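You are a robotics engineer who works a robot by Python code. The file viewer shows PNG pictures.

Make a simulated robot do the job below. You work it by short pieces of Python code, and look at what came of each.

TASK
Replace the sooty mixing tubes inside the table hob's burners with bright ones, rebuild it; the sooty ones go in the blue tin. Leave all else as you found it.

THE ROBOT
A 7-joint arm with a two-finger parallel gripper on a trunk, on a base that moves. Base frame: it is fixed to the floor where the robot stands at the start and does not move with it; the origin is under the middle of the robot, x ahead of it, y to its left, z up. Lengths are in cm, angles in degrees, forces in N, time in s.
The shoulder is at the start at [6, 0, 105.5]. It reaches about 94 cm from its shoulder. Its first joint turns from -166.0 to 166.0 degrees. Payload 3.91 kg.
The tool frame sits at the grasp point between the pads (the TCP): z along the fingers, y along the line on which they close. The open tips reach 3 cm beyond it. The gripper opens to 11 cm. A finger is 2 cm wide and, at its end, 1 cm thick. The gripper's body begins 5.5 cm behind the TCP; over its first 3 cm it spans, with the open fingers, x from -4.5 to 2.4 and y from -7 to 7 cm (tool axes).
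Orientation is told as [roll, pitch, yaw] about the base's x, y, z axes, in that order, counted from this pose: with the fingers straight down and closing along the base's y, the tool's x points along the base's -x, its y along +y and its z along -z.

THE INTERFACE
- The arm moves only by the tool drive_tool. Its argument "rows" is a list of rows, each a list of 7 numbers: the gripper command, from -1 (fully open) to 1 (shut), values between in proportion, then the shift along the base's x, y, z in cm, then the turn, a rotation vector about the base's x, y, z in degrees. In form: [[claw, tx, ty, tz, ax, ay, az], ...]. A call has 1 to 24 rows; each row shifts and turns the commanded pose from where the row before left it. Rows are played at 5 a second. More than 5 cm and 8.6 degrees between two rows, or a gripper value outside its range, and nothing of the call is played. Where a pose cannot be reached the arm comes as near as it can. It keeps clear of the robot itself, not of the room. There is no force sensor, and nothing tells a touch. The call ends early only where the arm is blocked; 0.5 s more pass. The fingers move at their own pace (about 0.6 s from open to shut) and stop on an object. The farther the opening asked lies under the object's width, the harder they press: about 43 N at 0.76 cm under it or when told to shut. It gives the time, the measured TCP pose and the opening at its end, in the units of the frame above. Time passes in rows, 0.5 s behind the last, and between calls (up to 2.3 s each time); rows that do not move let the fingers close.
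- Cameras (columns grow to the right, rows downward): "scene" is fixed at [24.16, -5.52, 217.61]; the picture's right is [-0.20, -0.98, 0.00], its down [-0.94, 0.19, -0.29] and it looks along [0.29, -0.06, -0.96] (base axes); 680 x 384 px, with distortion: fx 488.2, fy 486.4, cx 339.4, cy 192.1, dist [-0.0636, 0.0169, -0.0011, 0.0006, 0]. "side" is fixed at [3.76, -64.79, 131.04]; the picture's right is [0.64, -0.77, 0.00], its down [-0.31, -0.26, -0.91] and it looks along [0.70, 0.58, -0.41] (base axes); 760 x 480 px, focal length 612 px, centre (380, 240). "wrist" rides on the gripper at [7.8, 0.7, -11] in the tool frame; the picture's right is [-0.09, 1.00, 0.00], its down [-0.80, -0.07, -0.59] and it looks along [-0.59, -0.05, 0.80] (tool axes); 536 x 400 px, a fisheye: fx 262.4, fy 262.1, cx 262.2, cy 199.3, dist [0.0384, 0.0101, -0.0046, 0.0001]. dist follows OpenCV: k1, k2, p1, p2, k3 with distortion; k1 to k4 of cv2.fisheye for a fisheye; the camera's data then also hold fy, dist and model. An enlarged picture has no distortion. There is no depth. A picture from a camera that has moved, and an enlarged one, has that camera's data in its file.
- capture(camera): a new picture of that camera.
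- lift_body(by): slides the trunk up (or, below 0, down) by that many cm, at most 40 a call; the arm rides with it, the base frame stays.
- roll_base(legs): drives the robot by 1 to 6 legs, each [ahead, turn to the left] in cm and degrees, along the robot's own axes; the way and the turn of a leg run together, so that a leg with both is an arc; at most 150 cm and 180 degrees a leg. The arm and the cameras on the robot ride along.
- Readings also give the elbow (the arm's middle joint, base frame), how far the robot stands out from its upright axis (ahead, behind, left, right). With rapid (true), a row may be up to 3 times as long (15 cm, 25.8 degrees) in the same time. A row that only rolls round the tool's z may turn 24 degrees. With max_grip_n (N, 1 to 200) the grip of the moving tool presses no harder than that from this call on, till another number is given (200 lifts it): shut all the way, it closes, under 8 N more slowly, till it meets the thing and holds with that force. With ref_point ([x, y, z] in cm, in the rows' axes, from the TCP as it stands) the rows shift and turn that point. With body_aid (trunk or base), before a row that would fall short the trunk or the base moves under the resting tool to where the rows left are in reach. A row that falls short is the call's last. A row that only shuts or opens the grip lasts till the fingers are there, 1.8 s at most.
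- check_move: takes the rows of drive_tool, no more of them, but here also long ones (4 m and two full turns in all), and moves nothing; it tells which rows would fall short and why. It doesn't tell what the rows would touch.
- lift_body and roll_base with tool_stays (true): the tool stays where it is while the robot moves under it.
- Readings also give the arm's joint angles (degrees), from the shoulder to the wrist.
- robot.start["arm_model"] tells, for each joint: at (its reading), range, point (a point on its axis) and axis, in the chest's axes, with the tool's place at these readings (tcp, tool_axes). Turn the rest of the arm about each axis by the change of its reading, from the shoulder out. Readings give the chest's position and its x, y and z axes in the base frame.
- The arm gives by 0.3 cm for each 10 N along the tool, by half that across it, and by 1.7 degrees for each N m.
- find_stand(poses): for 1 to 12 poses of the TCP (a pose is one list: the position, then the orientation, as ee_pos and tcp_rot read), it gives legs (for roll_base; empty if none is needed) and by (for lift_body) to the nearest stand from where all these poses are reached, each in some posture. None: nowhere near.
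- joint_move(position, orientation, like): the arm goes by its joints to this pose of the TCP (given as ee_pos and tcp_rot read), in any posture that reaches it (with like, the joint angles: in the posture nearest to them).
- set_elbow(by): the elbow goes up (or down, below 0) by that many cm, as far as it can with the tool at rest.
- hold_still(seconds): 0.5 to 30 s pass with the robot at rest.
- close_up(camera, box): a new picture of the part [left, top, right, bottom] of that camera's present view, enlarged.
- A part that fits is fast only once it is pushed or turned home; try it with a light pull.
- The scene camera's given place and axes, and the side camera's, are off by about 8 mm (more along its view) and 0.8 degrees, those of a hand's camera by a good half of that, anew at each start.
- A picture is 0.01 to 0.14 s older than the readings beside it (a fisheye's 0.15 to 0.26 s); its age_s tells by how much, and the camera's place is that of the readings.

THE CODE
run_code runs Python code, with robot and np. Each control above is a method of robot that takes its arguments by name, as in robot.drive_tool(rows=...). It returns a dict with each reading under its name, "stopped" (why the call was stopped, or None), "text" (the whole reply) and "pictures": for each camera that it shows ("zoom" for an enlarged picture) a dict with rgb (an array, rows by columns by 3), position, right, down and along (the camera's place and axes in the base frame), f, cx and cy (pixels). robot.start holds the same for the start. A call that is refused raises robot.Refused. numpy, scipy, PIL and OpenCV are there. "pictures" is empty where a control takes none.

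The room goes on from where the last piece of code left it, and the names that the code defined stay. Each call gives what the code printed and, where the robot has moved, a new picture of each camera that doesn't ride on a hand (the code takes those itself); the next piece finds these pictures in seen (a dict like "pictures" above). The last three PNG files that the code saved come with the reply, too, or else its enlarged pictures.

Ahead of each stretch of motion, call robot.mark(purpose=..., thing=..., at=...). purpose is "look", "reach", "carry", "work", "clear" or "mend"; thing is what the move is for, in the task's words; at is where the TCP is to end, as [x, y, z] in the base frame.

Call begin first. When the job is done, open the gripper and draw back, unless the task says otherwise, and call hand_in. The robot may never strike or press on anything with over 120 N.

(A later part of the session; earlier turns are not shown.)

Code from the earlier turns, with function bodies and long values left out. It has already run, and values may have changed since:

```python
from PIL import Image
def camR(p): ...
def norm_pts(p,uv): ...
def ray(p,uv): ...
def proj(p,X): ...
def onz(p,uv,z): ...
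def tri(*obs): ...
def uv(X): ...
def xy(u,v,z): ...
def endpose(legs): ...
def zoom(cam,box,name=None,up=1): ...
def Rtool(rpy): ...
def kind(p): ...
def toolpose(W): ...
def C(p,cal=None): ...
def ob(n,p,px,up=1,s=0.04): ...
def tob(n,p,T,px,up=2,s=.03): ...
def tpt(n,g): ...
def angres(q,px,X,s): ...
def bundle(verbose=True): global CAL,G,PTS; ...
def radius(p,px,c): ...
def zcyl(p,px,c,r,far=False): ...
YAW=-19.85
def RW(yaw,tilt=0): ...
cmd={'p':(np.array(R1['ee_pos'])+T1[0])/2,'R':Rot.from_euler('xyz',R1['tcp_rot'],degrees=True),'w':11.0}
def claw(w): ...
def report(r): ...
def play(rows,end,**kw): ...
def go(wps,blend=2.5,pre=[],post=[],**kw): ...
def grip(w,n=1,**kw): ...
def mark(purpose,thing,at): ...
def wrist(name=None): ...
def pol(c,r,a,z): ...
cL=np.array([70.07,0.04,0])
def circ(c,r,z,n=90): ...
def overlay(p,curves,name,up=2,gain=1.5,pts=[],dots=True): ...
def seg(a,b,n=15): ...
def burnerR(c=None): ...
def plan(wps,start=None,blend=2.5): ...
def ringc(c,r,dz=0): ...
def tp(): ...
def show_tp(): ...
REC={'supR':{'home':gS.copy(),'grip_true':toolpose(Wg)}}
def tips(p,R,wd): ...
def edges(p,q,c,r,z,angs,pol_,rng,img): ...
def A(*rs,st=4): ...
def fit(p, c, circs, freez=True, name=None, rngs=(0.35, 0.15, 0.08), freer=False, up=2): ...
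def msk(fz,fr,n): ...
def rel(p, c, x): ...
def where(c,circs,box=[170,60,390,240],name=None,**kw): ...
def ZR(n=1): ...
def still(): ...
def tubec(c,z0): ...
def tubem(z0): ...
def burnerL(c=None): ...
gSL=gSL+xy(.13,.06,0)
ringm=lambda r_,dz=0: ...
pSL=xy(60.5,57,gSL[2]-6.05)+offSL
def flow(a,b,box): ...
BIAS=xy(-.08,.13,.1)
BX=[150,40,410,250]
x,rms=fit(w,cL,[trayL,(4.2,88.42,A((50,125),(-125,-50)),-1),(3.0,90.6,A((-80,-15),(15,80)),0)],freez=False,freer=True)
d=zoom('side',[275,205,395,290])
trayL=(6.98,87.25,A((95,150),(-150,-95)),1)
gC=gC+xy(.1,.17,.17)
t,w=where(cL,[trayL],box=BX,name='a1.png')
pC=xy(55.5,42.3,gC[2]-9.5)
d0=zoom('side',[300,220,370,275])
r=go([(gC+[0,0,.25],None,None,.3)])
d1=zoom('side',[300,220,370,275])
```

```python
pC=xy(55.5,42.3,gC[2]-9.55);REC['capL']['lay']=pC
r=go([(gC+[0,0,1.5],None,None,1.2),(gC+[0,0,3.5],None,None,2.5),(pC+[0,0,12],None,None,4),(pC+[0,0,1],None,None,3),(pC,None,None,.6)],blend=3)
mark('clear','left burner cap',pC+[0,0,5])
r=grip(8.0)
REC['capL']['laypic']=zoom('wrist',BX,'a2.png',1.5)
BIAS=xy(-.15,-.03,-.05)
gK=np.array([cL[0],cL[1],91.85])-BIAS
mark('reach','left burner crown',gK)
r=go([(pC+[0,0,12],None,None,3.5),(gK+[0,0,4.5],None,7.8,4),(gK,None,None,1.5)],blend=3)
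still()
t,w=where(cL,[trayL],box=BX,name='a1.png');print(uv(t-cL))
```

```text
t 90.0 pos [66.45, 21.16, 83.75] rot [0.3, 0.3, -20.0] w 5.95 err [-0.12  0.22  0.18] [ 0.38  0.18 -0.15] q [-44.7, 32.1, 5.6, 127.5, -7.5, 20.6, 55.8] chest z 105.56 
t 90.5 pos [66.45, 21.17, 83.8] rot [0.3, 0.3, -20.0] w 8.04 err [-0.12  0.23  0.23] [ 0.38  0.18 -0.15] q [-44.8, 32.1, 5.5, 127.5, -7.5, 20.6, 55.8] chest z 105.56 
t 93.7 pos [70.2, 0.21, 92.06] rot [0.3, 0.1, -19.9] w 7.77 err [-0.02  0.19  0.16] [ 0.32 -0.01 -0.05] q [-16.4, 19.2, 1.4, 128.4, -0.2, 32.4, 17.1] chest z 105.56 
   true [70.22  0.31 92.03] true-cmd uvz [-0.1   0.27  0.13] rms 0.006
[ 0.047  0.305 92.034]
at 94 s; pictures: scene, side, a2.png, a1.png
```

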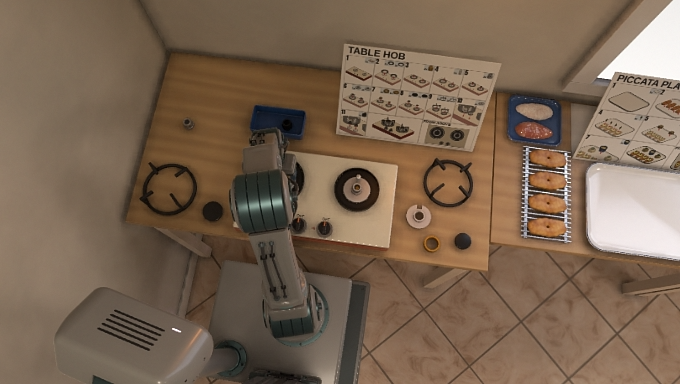

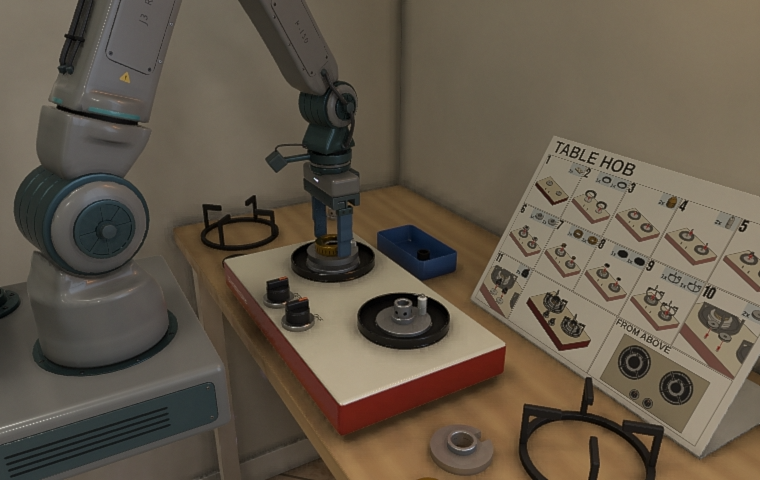

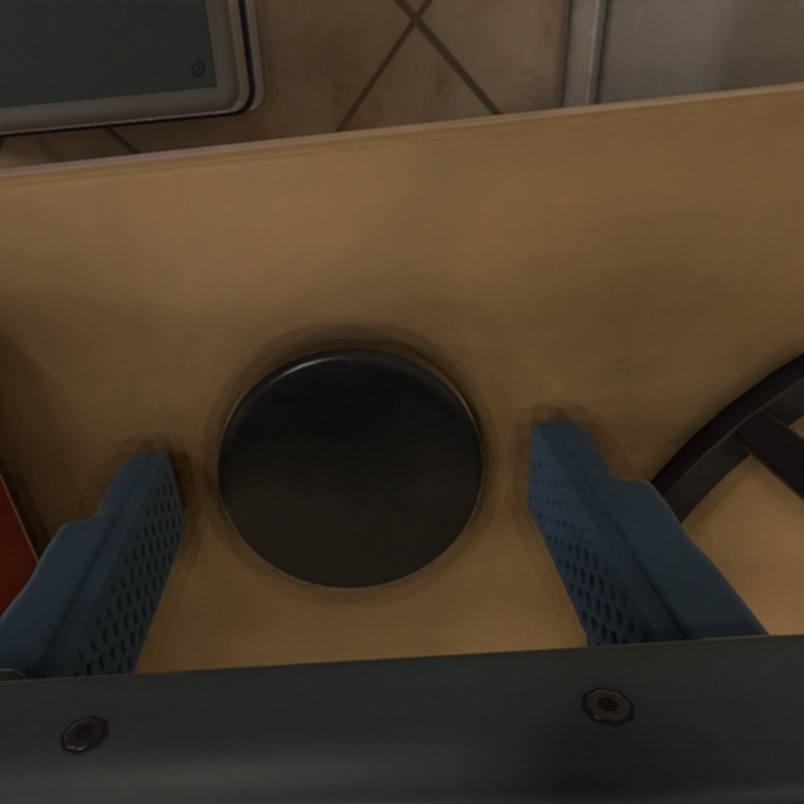

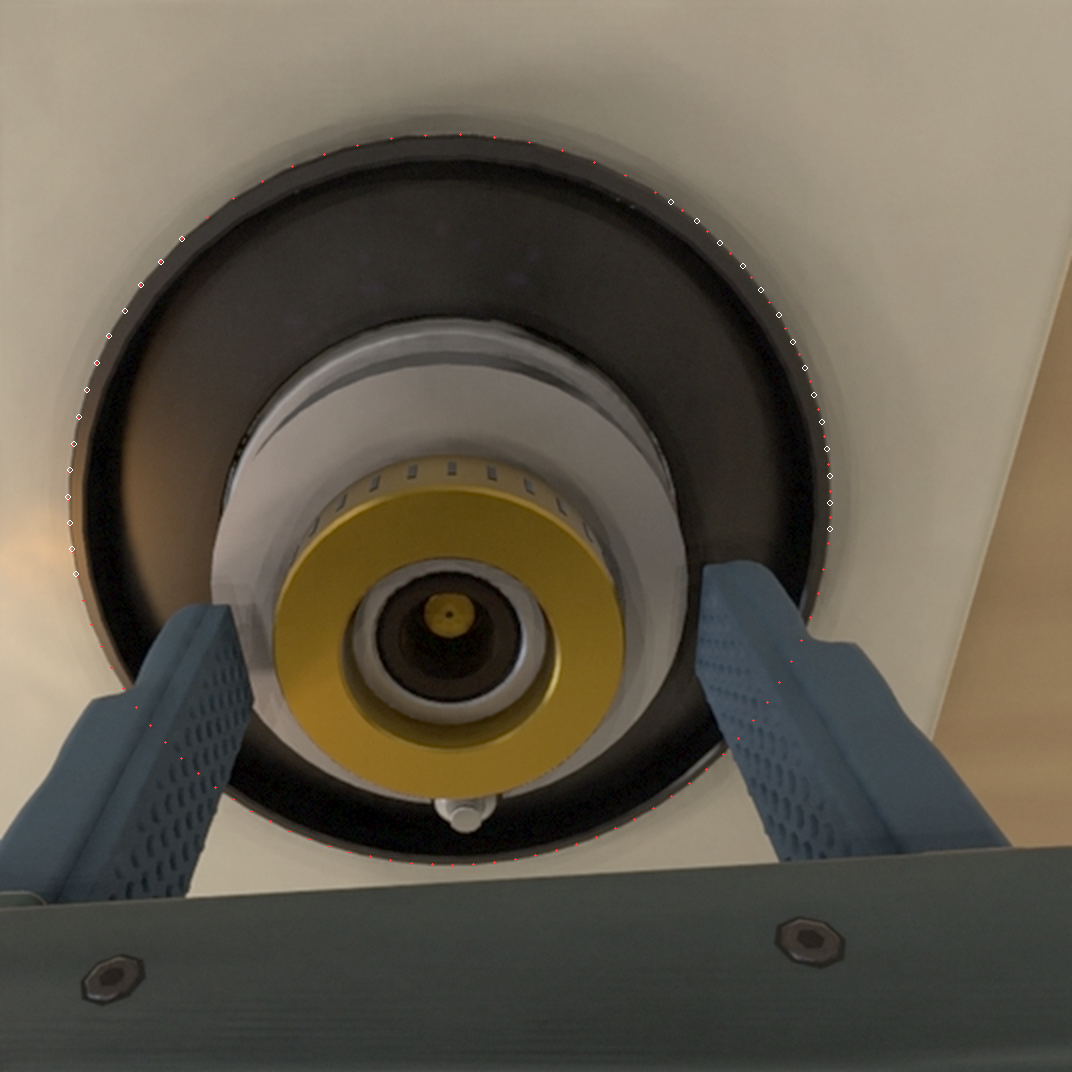

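```python
gK=gK+xy(-.03,-.25,-.13)
r=go([(gK,None,7.0,.4)],post=[[1,0,0,0,0,0,0]],max_grip_n=20);cmd['w']=0
t,w=where(cL,[trayL],box=BX,name='a1.png');print(uv(t-cL))
REC['crownL']={'home':gK.copy(),'true':t,'pic':w,'w':r['grip_width']}
pK=xy(63.7,42.3,t[2]-.08-8.57);REC['crownL']['lay']=pK
mark('carry','left burner crown',pK)
d0=zoom('side',[300,220,370,275])
r=go([(gK+[0,0,.25],None,None,.3)])
d1=zoom('side',[300,220,370,275])
Image.fromarray(np.vstack([d0['rgb'],d1['rgb']])).save('a2.png')
```

```text
t 95.9 pos [70.02, -0.06, 92.04] rot [0.3, 0.1, -20.0] w 5.58 err [-0.09  0.15  0.27] [ 0.32 -0.01 -0.15] q [-16.1, 19.3, 1.3, 128.7, -0.2, 32.1, 16.7] chest z 105.56 
   true [70.08  0.02 91.87] true-cmd uvz [-0.1   0.21  0.1 ] rms 0.005
[ 0.019 -0.012 91.872]
t 96.5 pos [69.91, -0.07, 92.18] rot [0.3, 0.1, -20.0] w 5.58 err [-0.2   0.14  0.16] [ 0.32 -0.01 -0.15] q [-15.9, 18.9, 1.3, 128.6, -0.2, 32.5, 16.5] chest z 105.56
at 96 s; pictures: scene, side, a1.png, a2.png
```

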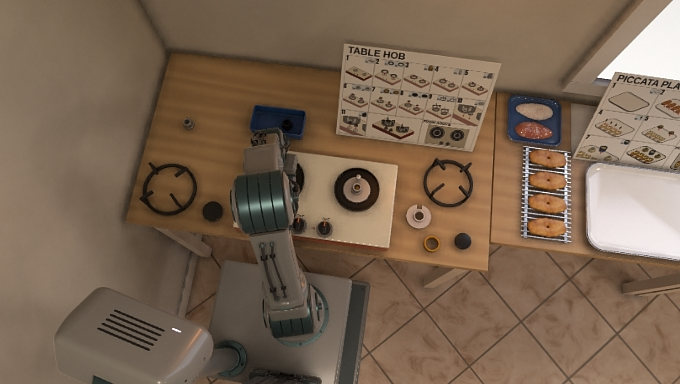

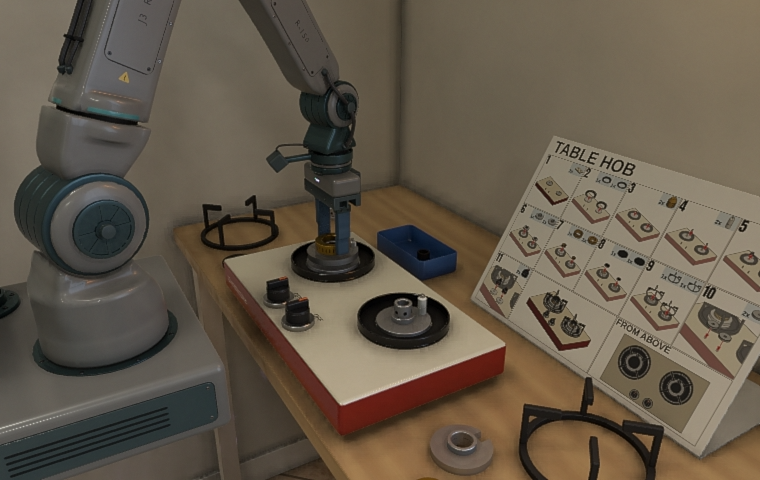

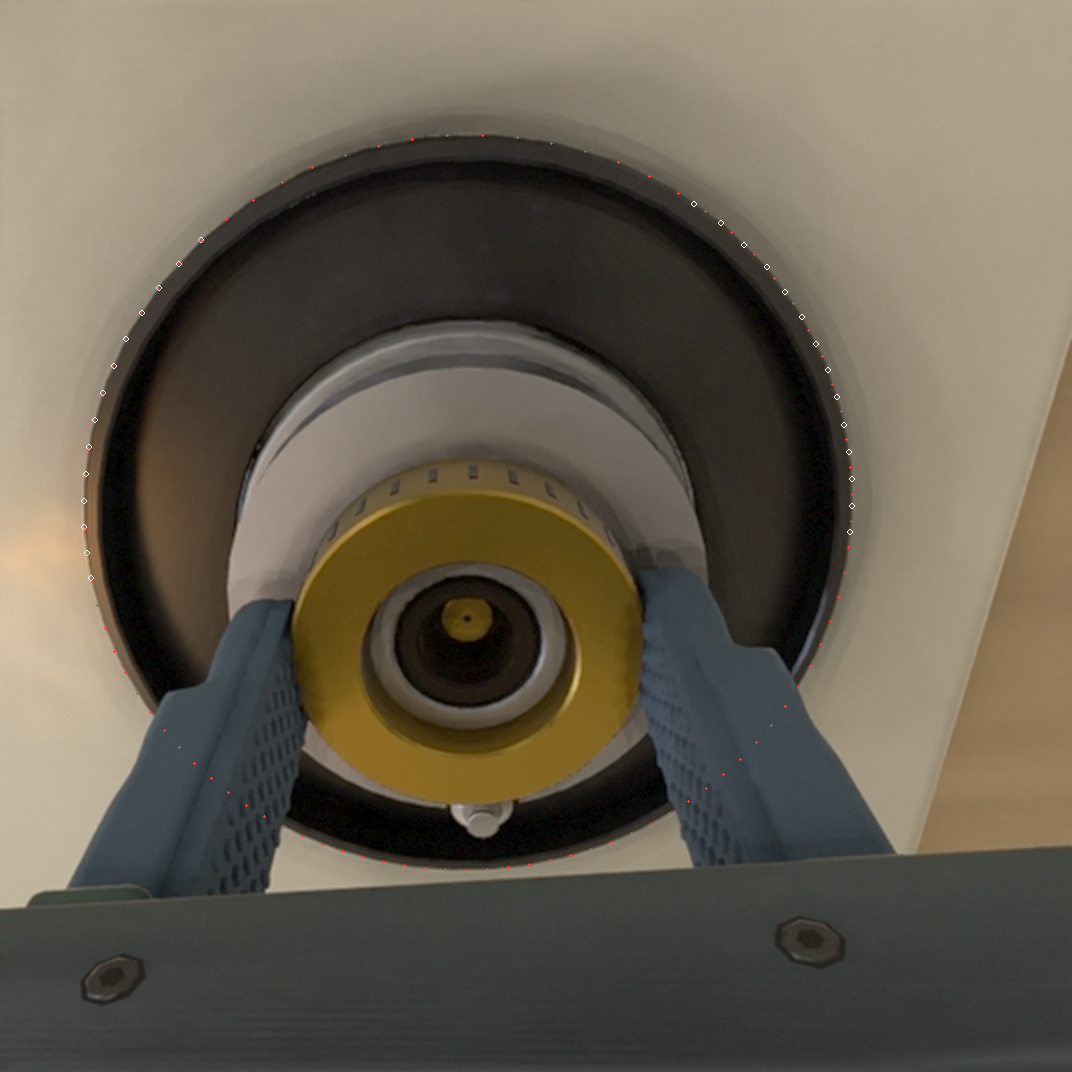

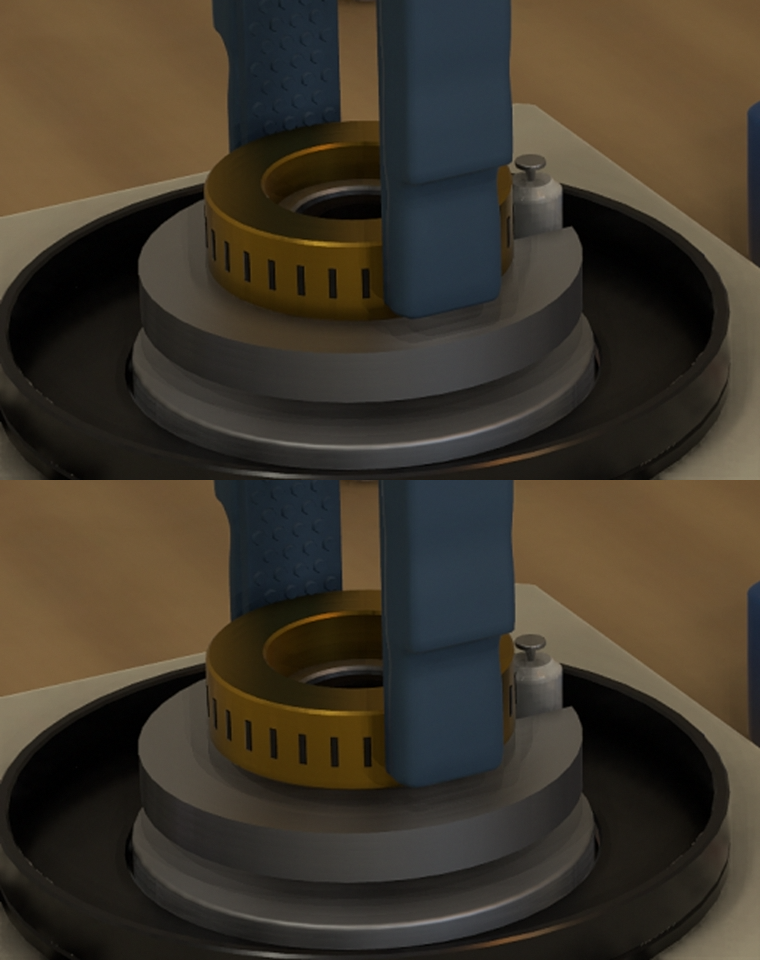

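```python
r=go([(gK+[0,0,1.5],None,None,1.2),(gK+[0,0,3.5],None,None,2.5),(pK+[0,0,11.5],None,None,4),(pK+[0,0,1],None,None,3),(pK,None,None,.6)],blend=3)
mark('clear','left burner crown',pK+[0,0,5])
r=grip(7.8)
REC['crownL']['laypic']=zoom('wrist',BX,'a2.png',1.5)
BIAS=xy(-.1,.14,.08)
gB=np.array([cL[0],cL[1],90.52])-BIAS
mark('reach','left burner base',gB)
r=go([(pK+[0,0,11],None,None,3.5),(gB+[0,0,4.5],None,10.0,4),(gB,None,None,1.5)],blend=3)
still()
trayL=(6.98,87.25,A((103,155),(-155,-103)),1)
t,w=where(cL,[trayL],box=BX,name='a1.png');print(uv(t-cL))
```

```text
t 99.7 pos [74.11, 18.2, 83.61] rot [0.3, 0.1, -20.0] w 5.58 err [-0.17  0.04  0.39] [ 0.32 -0.01 -0.15] q [-38.3, 36.9, 4.0, 116.6, -4.7, 26.5, 44.9] chest z 105.56 
t 100.2 pos [74.14, 18.23, 83.57] rot [0.3, 0.1, -20.0] w 7.78 err [-0.14  0.07  0.35] [ 0.32 -0.01 -0.15] q [-38.3, 37.0, 4.0, 116.5, -4.7, 26.5, 45.0] chest z 105.56 
t 103.3 pos [69.91, -0.11, 90.52] rot [0.2, 0.0, -19.9] w 10.01 err [-0.21  0.02  0.08] [ 0.19 -0.07 -0.05] q [-15.9, 21.1, 1.6, 129.3, -0.8, 29.5, 17.2] chest z 105.56 
   true [70.01  0.04 90.45] true-cmd uvz [-0.16  0.12  0.01] rms 0.005
[-0.056 -0.017 90.446]
at 104 s; pictures: scene, side, a2.png, a1.png
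```

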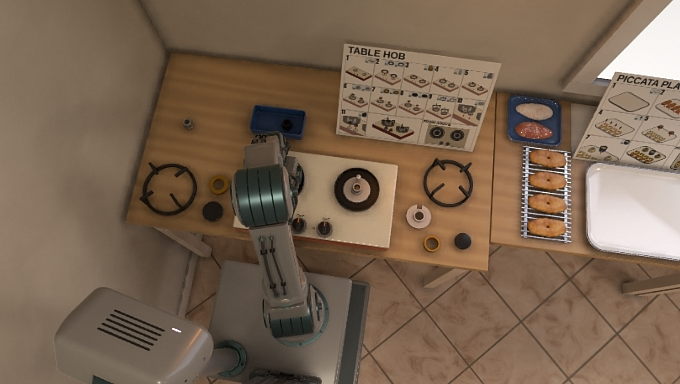

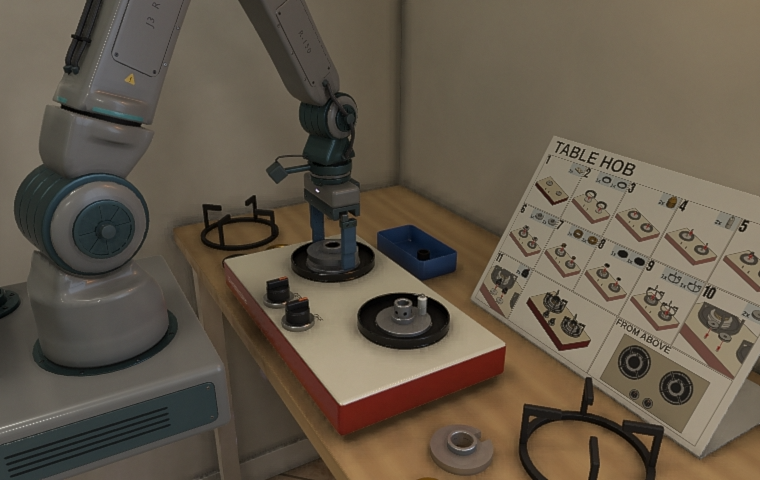

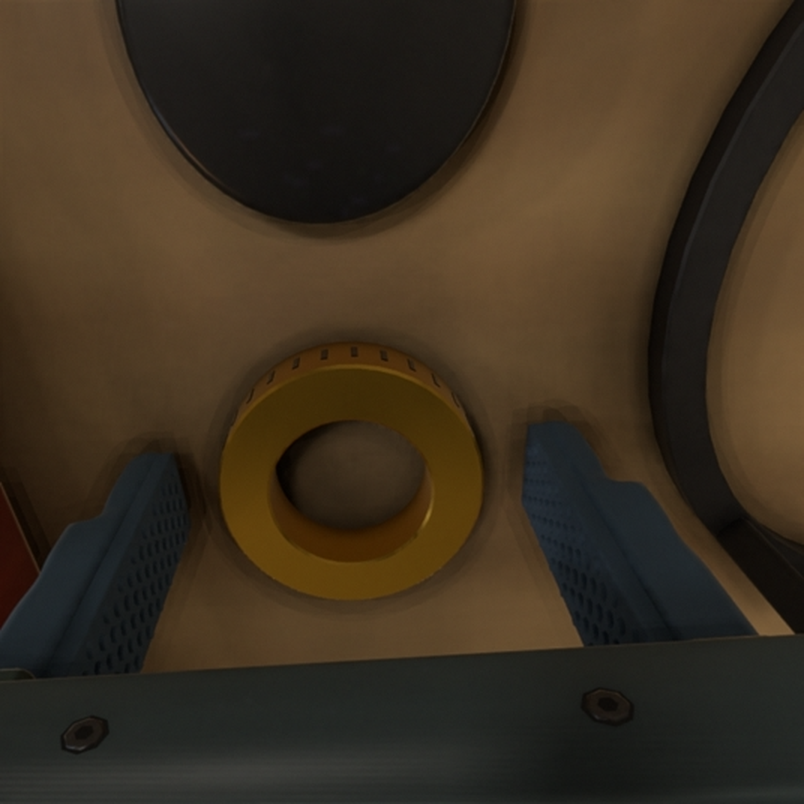

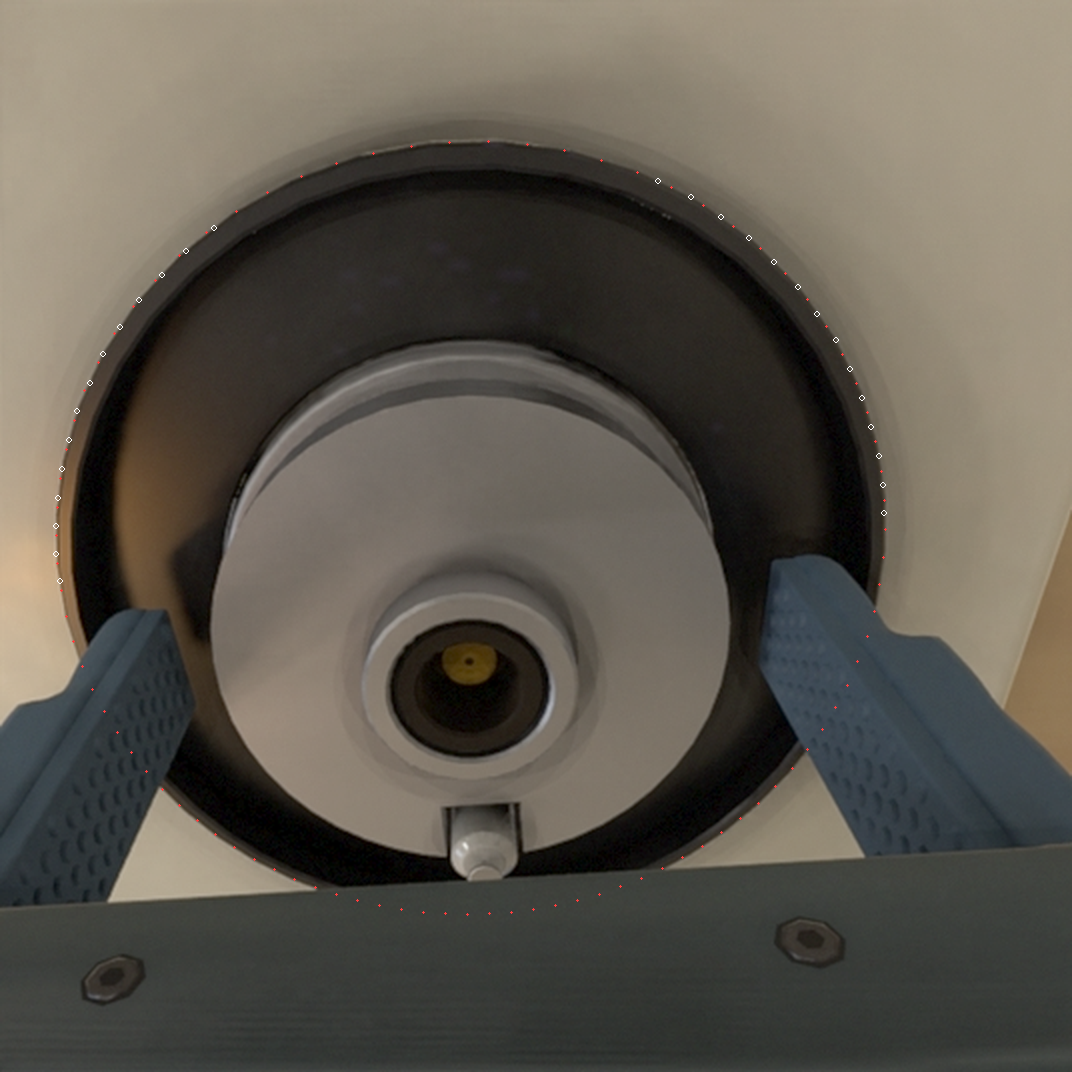

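```python
r=grip(0,max_grip_n=20)
t,w=where(cL,[trayL],box=BX);print(uv(t-cL))
REC['baseL']={'home':gB.copy(),'true':t,'pic':w,'w':r['grip_width']}
pB=xy(73.2,42.5,gB[2]-7.5);REC['baseL']['lay']=pB
mark('carry','left burner base',pB)
d0=zoom('side',[300,220,370,275])
r=go([(gB+[0,0,.25],None,None,.3)])
d1=zoom('side',[300,220,370,275])
Image.fromarray(np.vstack([d0['rgb'],d1['rgb']])).save('a2.png')
r=go([(gB+[0,0,4.2],None,None,1.0)])
w2=zoom('wrist',BX,'a1.png',1.5);d=zoom('side',[295,215,375,280],'a3.png',1.5)
```

```text
t 105.2 pos [70.11, -0.0, 90.54] rot [0.1, 0.1, -19.8] w 8.35 err [-0.01  0.13  0.1 ] [0.13 0.06 0.05] q [-16.0, 21.1, 1.6, 129.3, -0.9, 29.5, 17.3] chest z 105.56 
   true [70.02  0.08 90.47] true-cmd uvz [-0.16  0.16  0.03] rms 0.006
[-0.058  0.024 90.465]
t 105.7 pos [70.02, -0.03, 90.6] rot [0.2, 0.0, -19.8] w 8.35 err [-0.1   0.1  -0.09] [ 0.19 -0.07  0.05] q [-16.0, 20.9, 1.6, 129.2, -0.9, 29.8, 17.4] chest z 105.56 
t 107.1 pos [69.98, 0.02, 94.96] rot [0.1, 0.1, -19.8] w 8.35 err [-0.14  0.15  0.32] [0.13 0.06 0.05] q [-15.9, 15.5, 1.8, 127.7, -0.6, 36.7, 17.1] chest z 105.56
at 107 s; pictures: scene, side, a2.png, a1.png, a3.png
```

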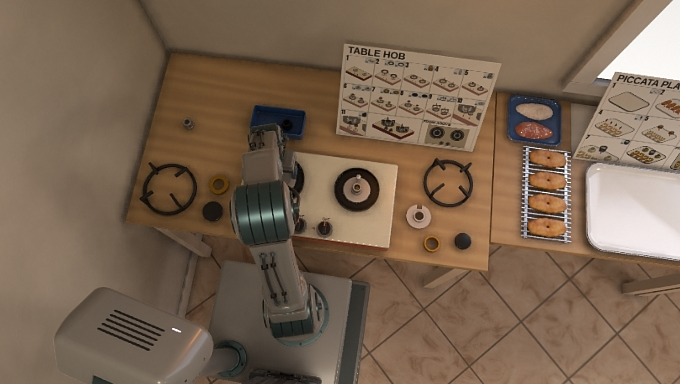

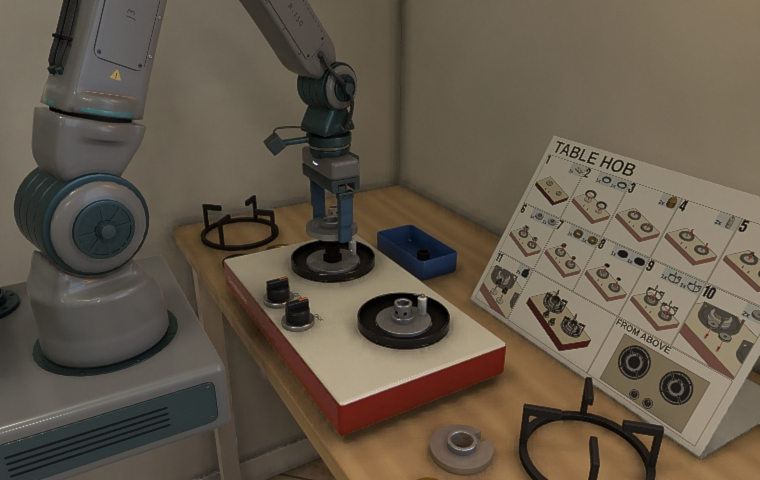

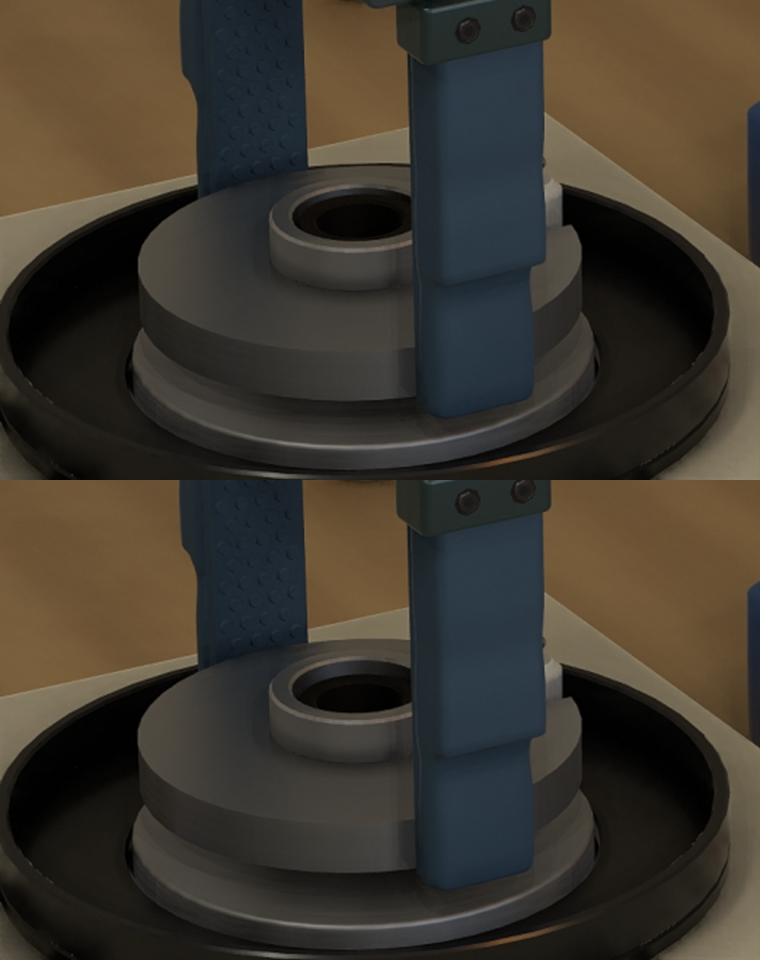

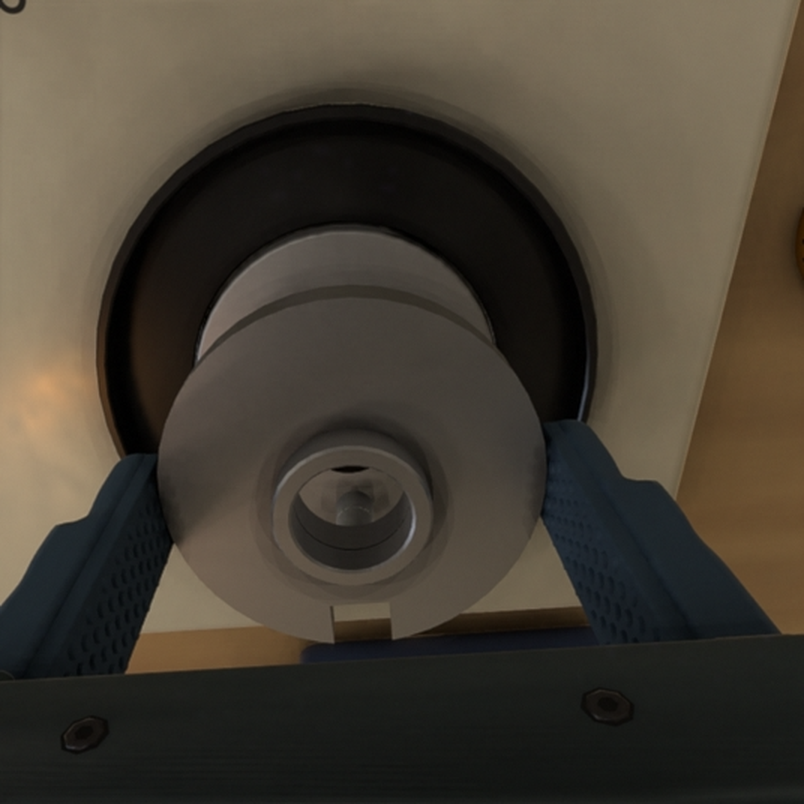

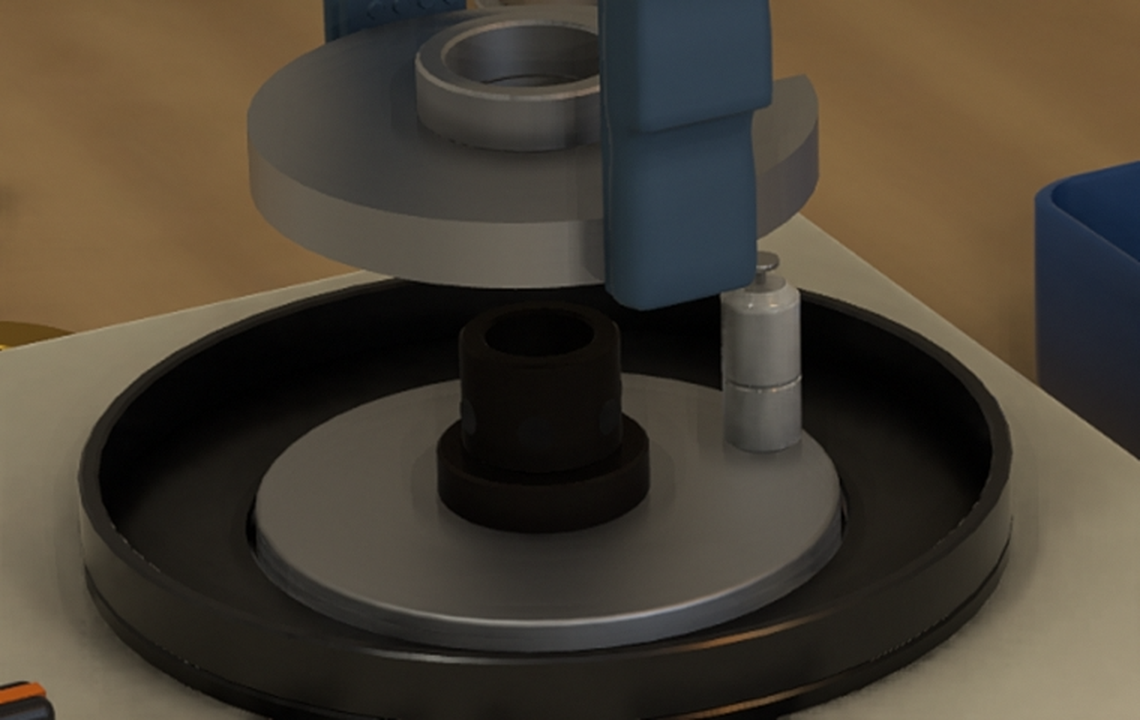

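```python
dtL=d
a=cmd['p'].copy()
r=go([(a+(pB-a)*[.1,.1,0]+[0,0,.5],None,None,3),(pB+[0,0,11],None,None,4),(pB+[0,0,1],None,None,3),(pB,None,None,.6)],blend=3)
mark('clear','left burner base',pB+[0,0,5])
r=grip(10.0)
REC['baseL']['laypic']=zoom('wrist',BX,'a2.png',1.5)
BIAS=xy(-.12,.14,.08)
gT=np.array([cL[0],cL[1],90.75])-BIAS
mark('reach','sooty mixing tube of the left burner',gT)
r=go([(pB+[0,0,3],None,None,3),(pB+[0,0,11],None,8,3.5),(gT+[0,0,4.5],None,4.4,4),(gT,None,None,1.5)],blend=3)
still()
t,w=where(cL,[trayL],box=BX,name='a1.png');print(uv(t-cL))
x,rms=fit(w,cL,tubem(86.6),rngs=(.2,.1,.06),freez=False);print('old tube rel tool',uv(cL+x[:3]-toolpose(w)[0])[:2])
```

```text
t 110.0 pos [83.29, 15.39, 83.13] rot [0.1, 0.1, -19.8] w 8.35 err [0.01 0.27 0.19] [0.13 0.06 0.05] q [-32.9, 44.5, 3.1, 100.2, -3.6, 35.2, 37.1] chest z 105.56 
t 110.6 pos [83.3, 15.4, 83.13] rot [0.1, 0.1, -19.8] w 10.06 err [0.02 0.28 0.19] [0.13 0.06 0.05] q [-32.9, 44.6, 3.1, 100.1, -3.6, 35.3, 37.1] chest z 105.56 
t 114.0 pos [70.0, 0.03, 90.52] rot [0.1, 0.1, -19.7] w 4.37 err [-0.14  0.16 -0.15] [0.13 0.06 0.15] q [-15.9, 21.1, 1.7, 129.0, -0.9, 30.0, 17.4] chest z 105.56 
   true [70.12  0.13 90.53] true-cmd uvz [-0.1   0.24 -0.14] rms 0.005
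[ 0.018  0.099 90.526]
old tube rel tool [-0.037 -0.039]
at 115 s; pictures: scene, side, a2.png, a1.png
```

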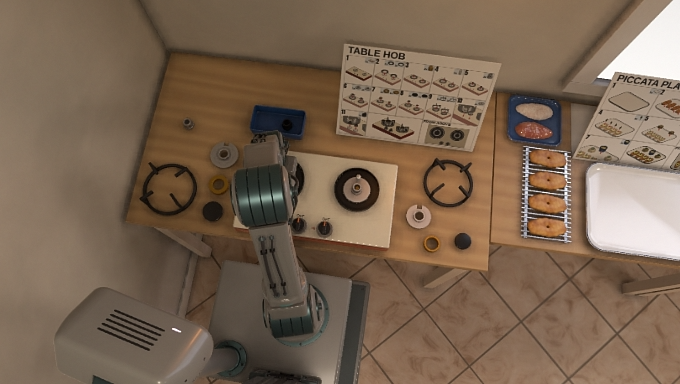

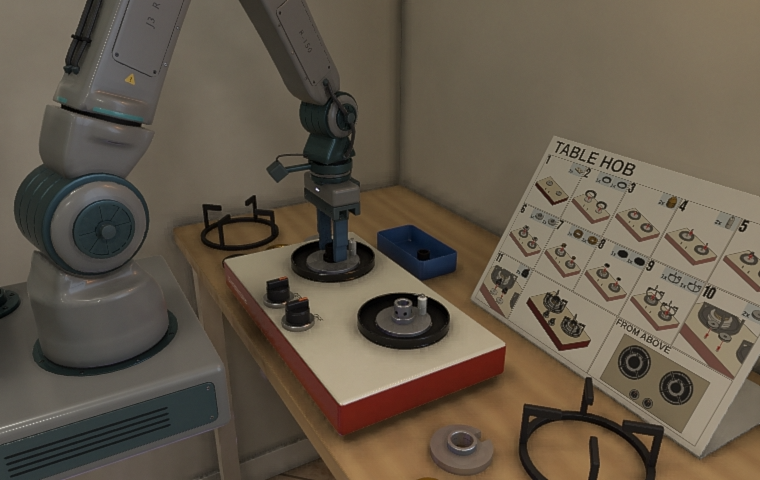

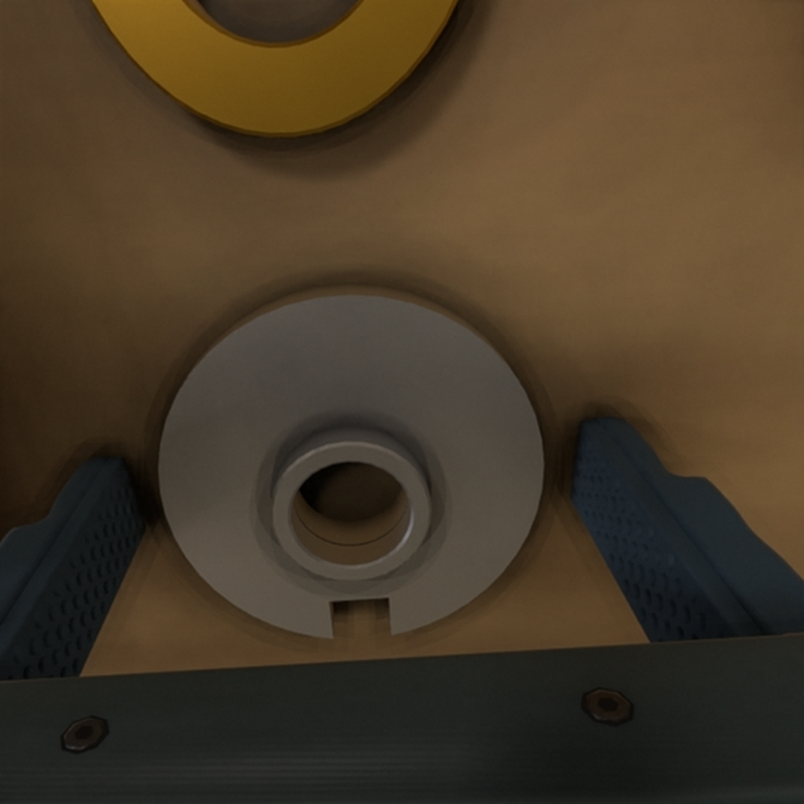

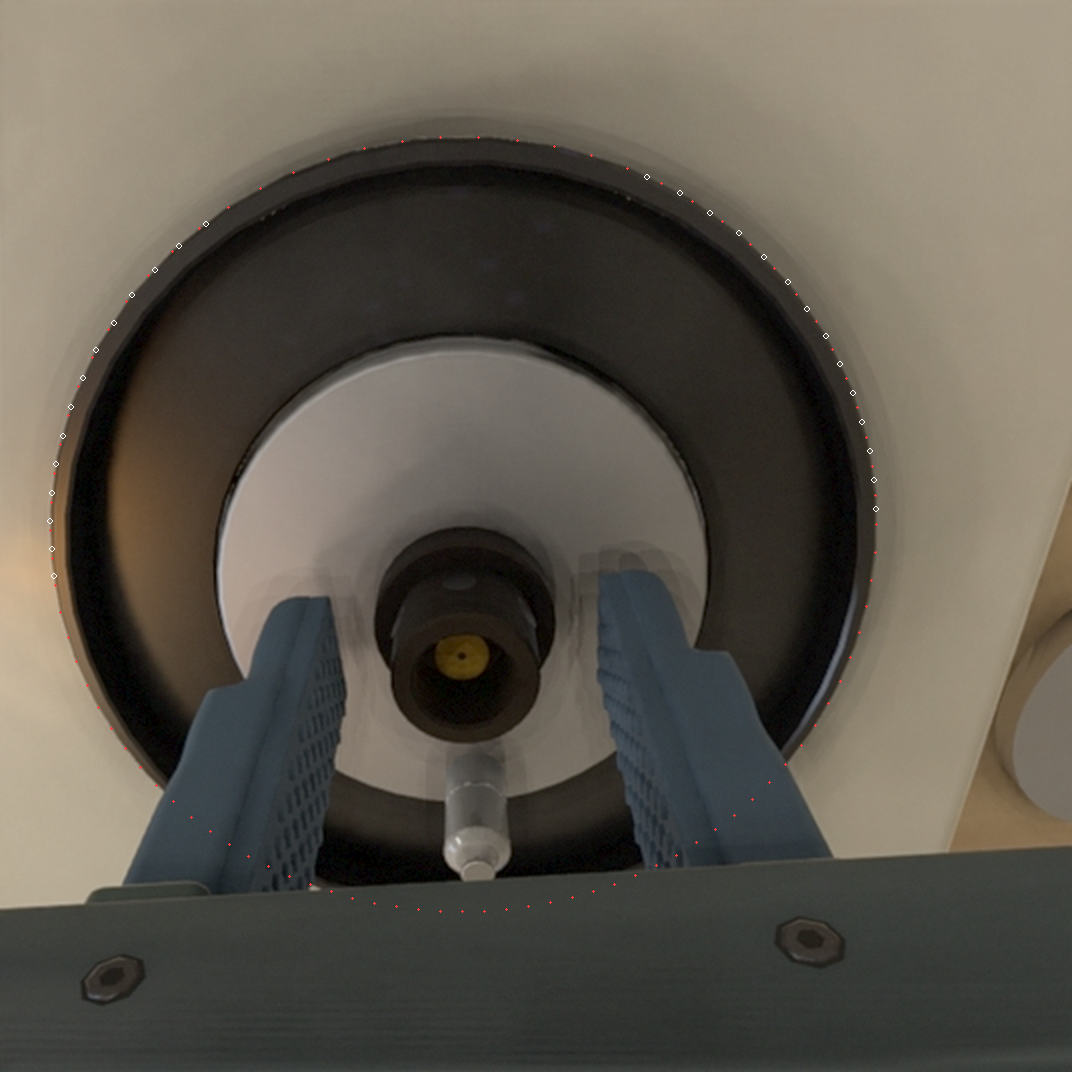

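```python
wtL=w
r=grip(0,max_grip_n=20)
t,w=where(cL,[trayL],box=BX)
REC['tubeL']={'home':gT.copy(),'true':t,'pic':w,'w':r['grip_width']}
pT=xy(85.5,31.0,t[2]-.1-6.45)
mark('carry','sooty mixing tube to the blue tin',pT)
d0=zoom('side',[300,220,370,275])
r=go([(gT+[0,0,.2],None,None,.3)])
d1=zoom('side',[300,220,370,275])
Image.fromarray(np.vstack([d0['rgb'],d1['rgb']])).save('a2.png')
r=go([(gT+[0,0,4.2],None,None,1.2)])
w2=zoom('wrist',BX,'a1.png',1.5);djetL=zoom('side',[295,215,375,280],'a3.png',1.5)
```

```text
t 116.3 pos [70.04, 0.03, 90.48] rot [0.0, 0.3, -19.7] w 2.27 err [-0.1   0.16 -0.19] [0.1  0.28 0.15] q [-16.1, 21.2, 1.6, 128.9, -1.0, 30.0, 17.6] chest z 105.56 
   true [70.14  0.12 90.49] true-cmd uvz [-0.08  0.24 -0.18] rms 0.007
t 116.8 pos [70.06, -0.04, 90.88] rot [0.0, 0.1, -19.7] w 2.26 err [-0.08  0.09  0.01] [0.03 0.09 0.15] q [-15.9, 20.8, 1.6, 128.9, -1.0, 30.5, 17.4] chest z 105.56 
t 118.2 pos [69.99, 0.14, 95.09] rot [0.0, 0.2, -19.8] w 2.26 err [-0.15  0.27  0.22] [0.07 0.19 0.05] q [-15.8, 15.2, 1.9, 127.5, -0.7, 37.4, 17.3] chest z 105.56
at 118 s; pictures: scene, side, a2.png, a1.png, a3.png
```

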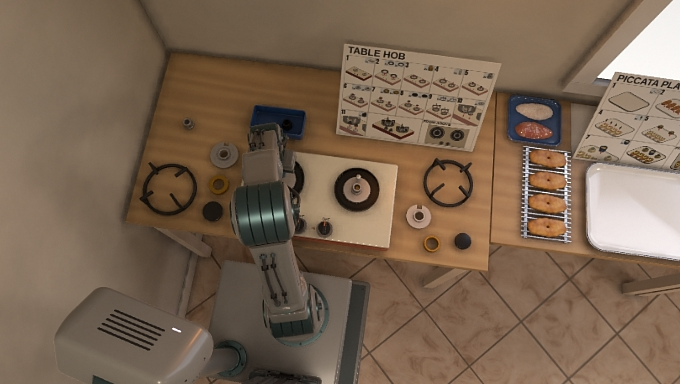

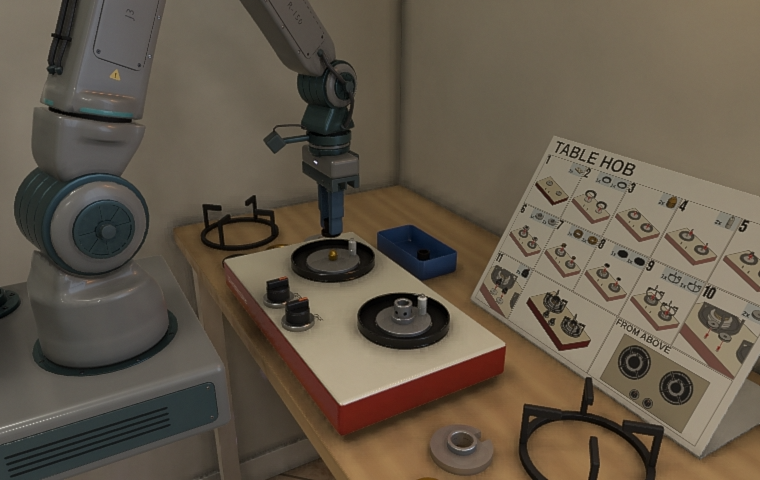

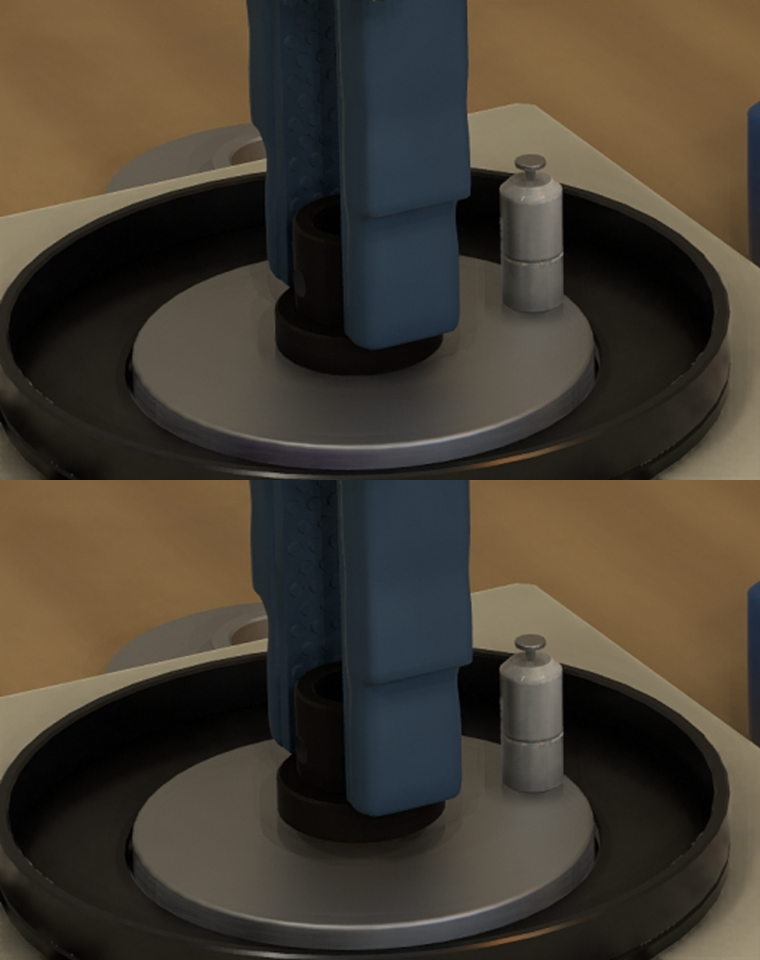

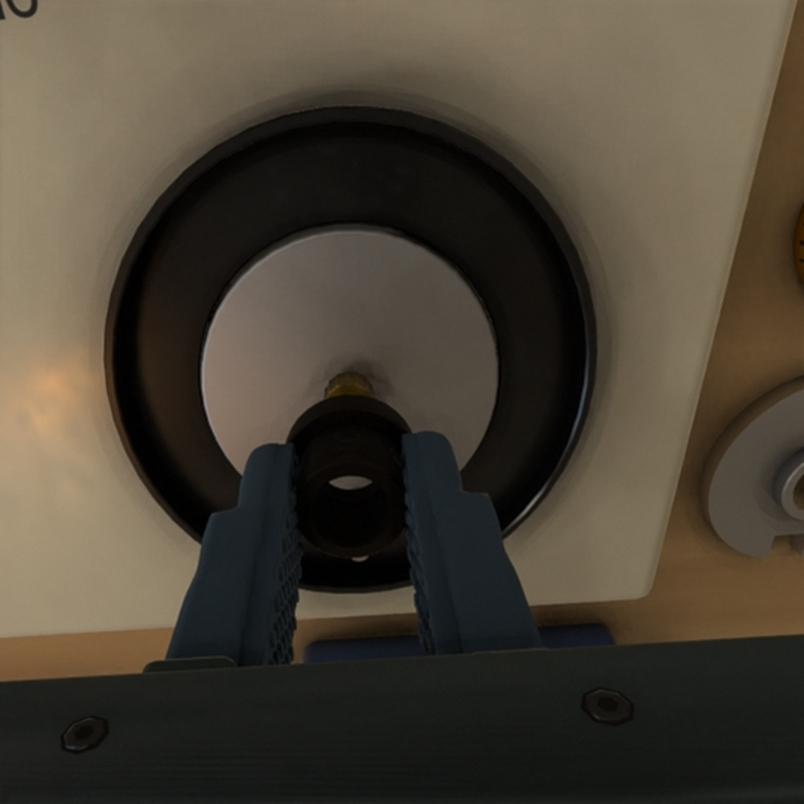

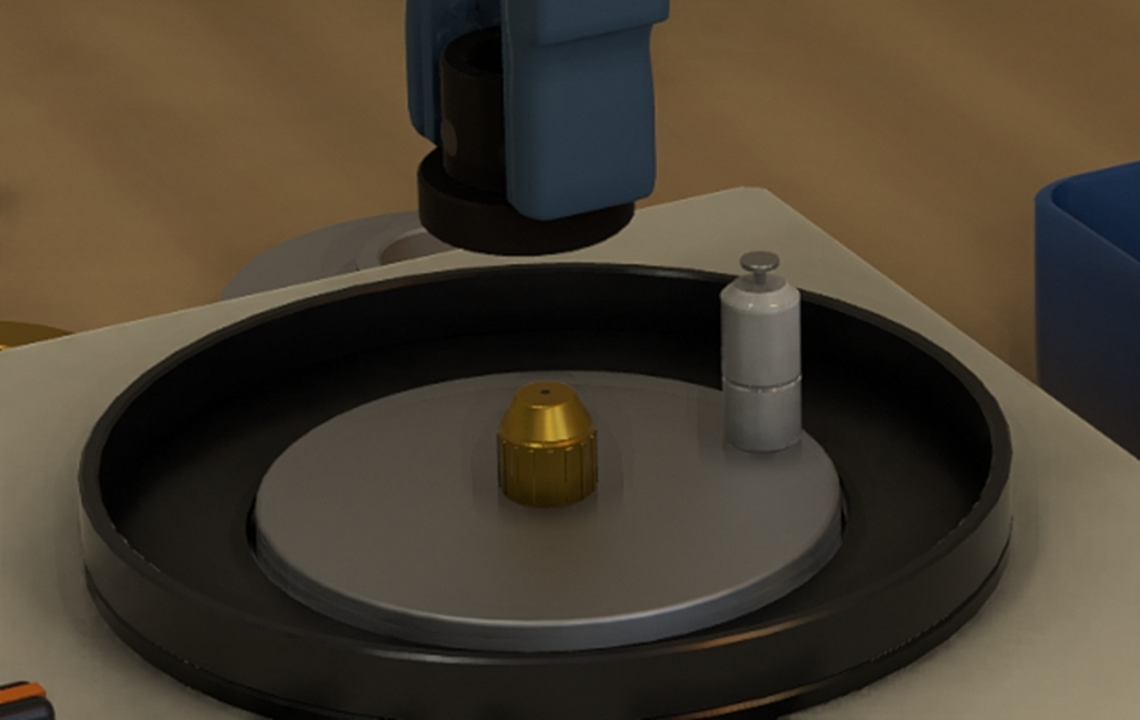

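```python
a=cmd['p'].copy()
r=go([(a+(pT-a)*[.15,.15,0]+[0,0,1.2],None,None,3.5),(pT+[0,0,10],None,None,4),(pT+[0,0,1],None,None,3),(pT,None,None,.6)],blend=4)
mark('clear','sooty mixing tube',pT+[0,0,6])
r=grip(3.8)
w=zoom('wrist',BX,'a2.png',1.5)
tA=PTS['tubeA'].copy()
gN=np.array([tA[0],tA[1],84.0])-BIAS
mark('reach','second bright mixing tube',gN)
rows,end=plan([(pT+[0,0,8],None,None,3),(gN+[0,0,7.5],None,4.4,4),(gN+[0,0,3],None,None,2)],blend=3)
ck=robot.check_move(rows=rows)['text'];print(ck)
if 'every row' in ck:
    r=play(rows,end);still()
    w=zoom('wrist',[205,90,335,220]);d=zoom('side',[305,175,365,230])
    overlay(w,tubec(tA,79.85),'a1.png');overlay(d,tubec(tA,79.85),'a3.png',up=1.5,pts=tips(*tp()[:2],r['grip_width']))
```

```text
t 121.2 pos [90.85, 0.27, 84.3] rot [0.0, 0.3, -19.7] w 2.26 err [-0.1   0.14  0.36] [0.1  0.28 0.15] q [-17.8, 50.0, 1.6, 85.6, -1.6, 44.6, 19.0] chest z 105.56 
t 121.7 pos [90.85, 0.27, 84.27] rot [0.0, 0.3, -19.7] w 3.78 err [-0.1   0.14  0.33] [0.1  0.28 0.15] q [-17.8, 50.0, 1.5, 85.6, -1.6, 44.6, 19.0] chest z 105.56 
every row is in reach
t 125.1 pos [95.67, 24.96, 86.98] rot [0.0, -0.1, -20.0] w 4.4 err [-0.19  0.29  0.06] [-0.03 -0.09 -0.15] q [-39.6, 60.5, 1.6, 58.1, -1.6, 61.4, 40.4] chest z 105.56
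at 126 s; pictures: scene, side, a2.png, a1.png, a3.png
```

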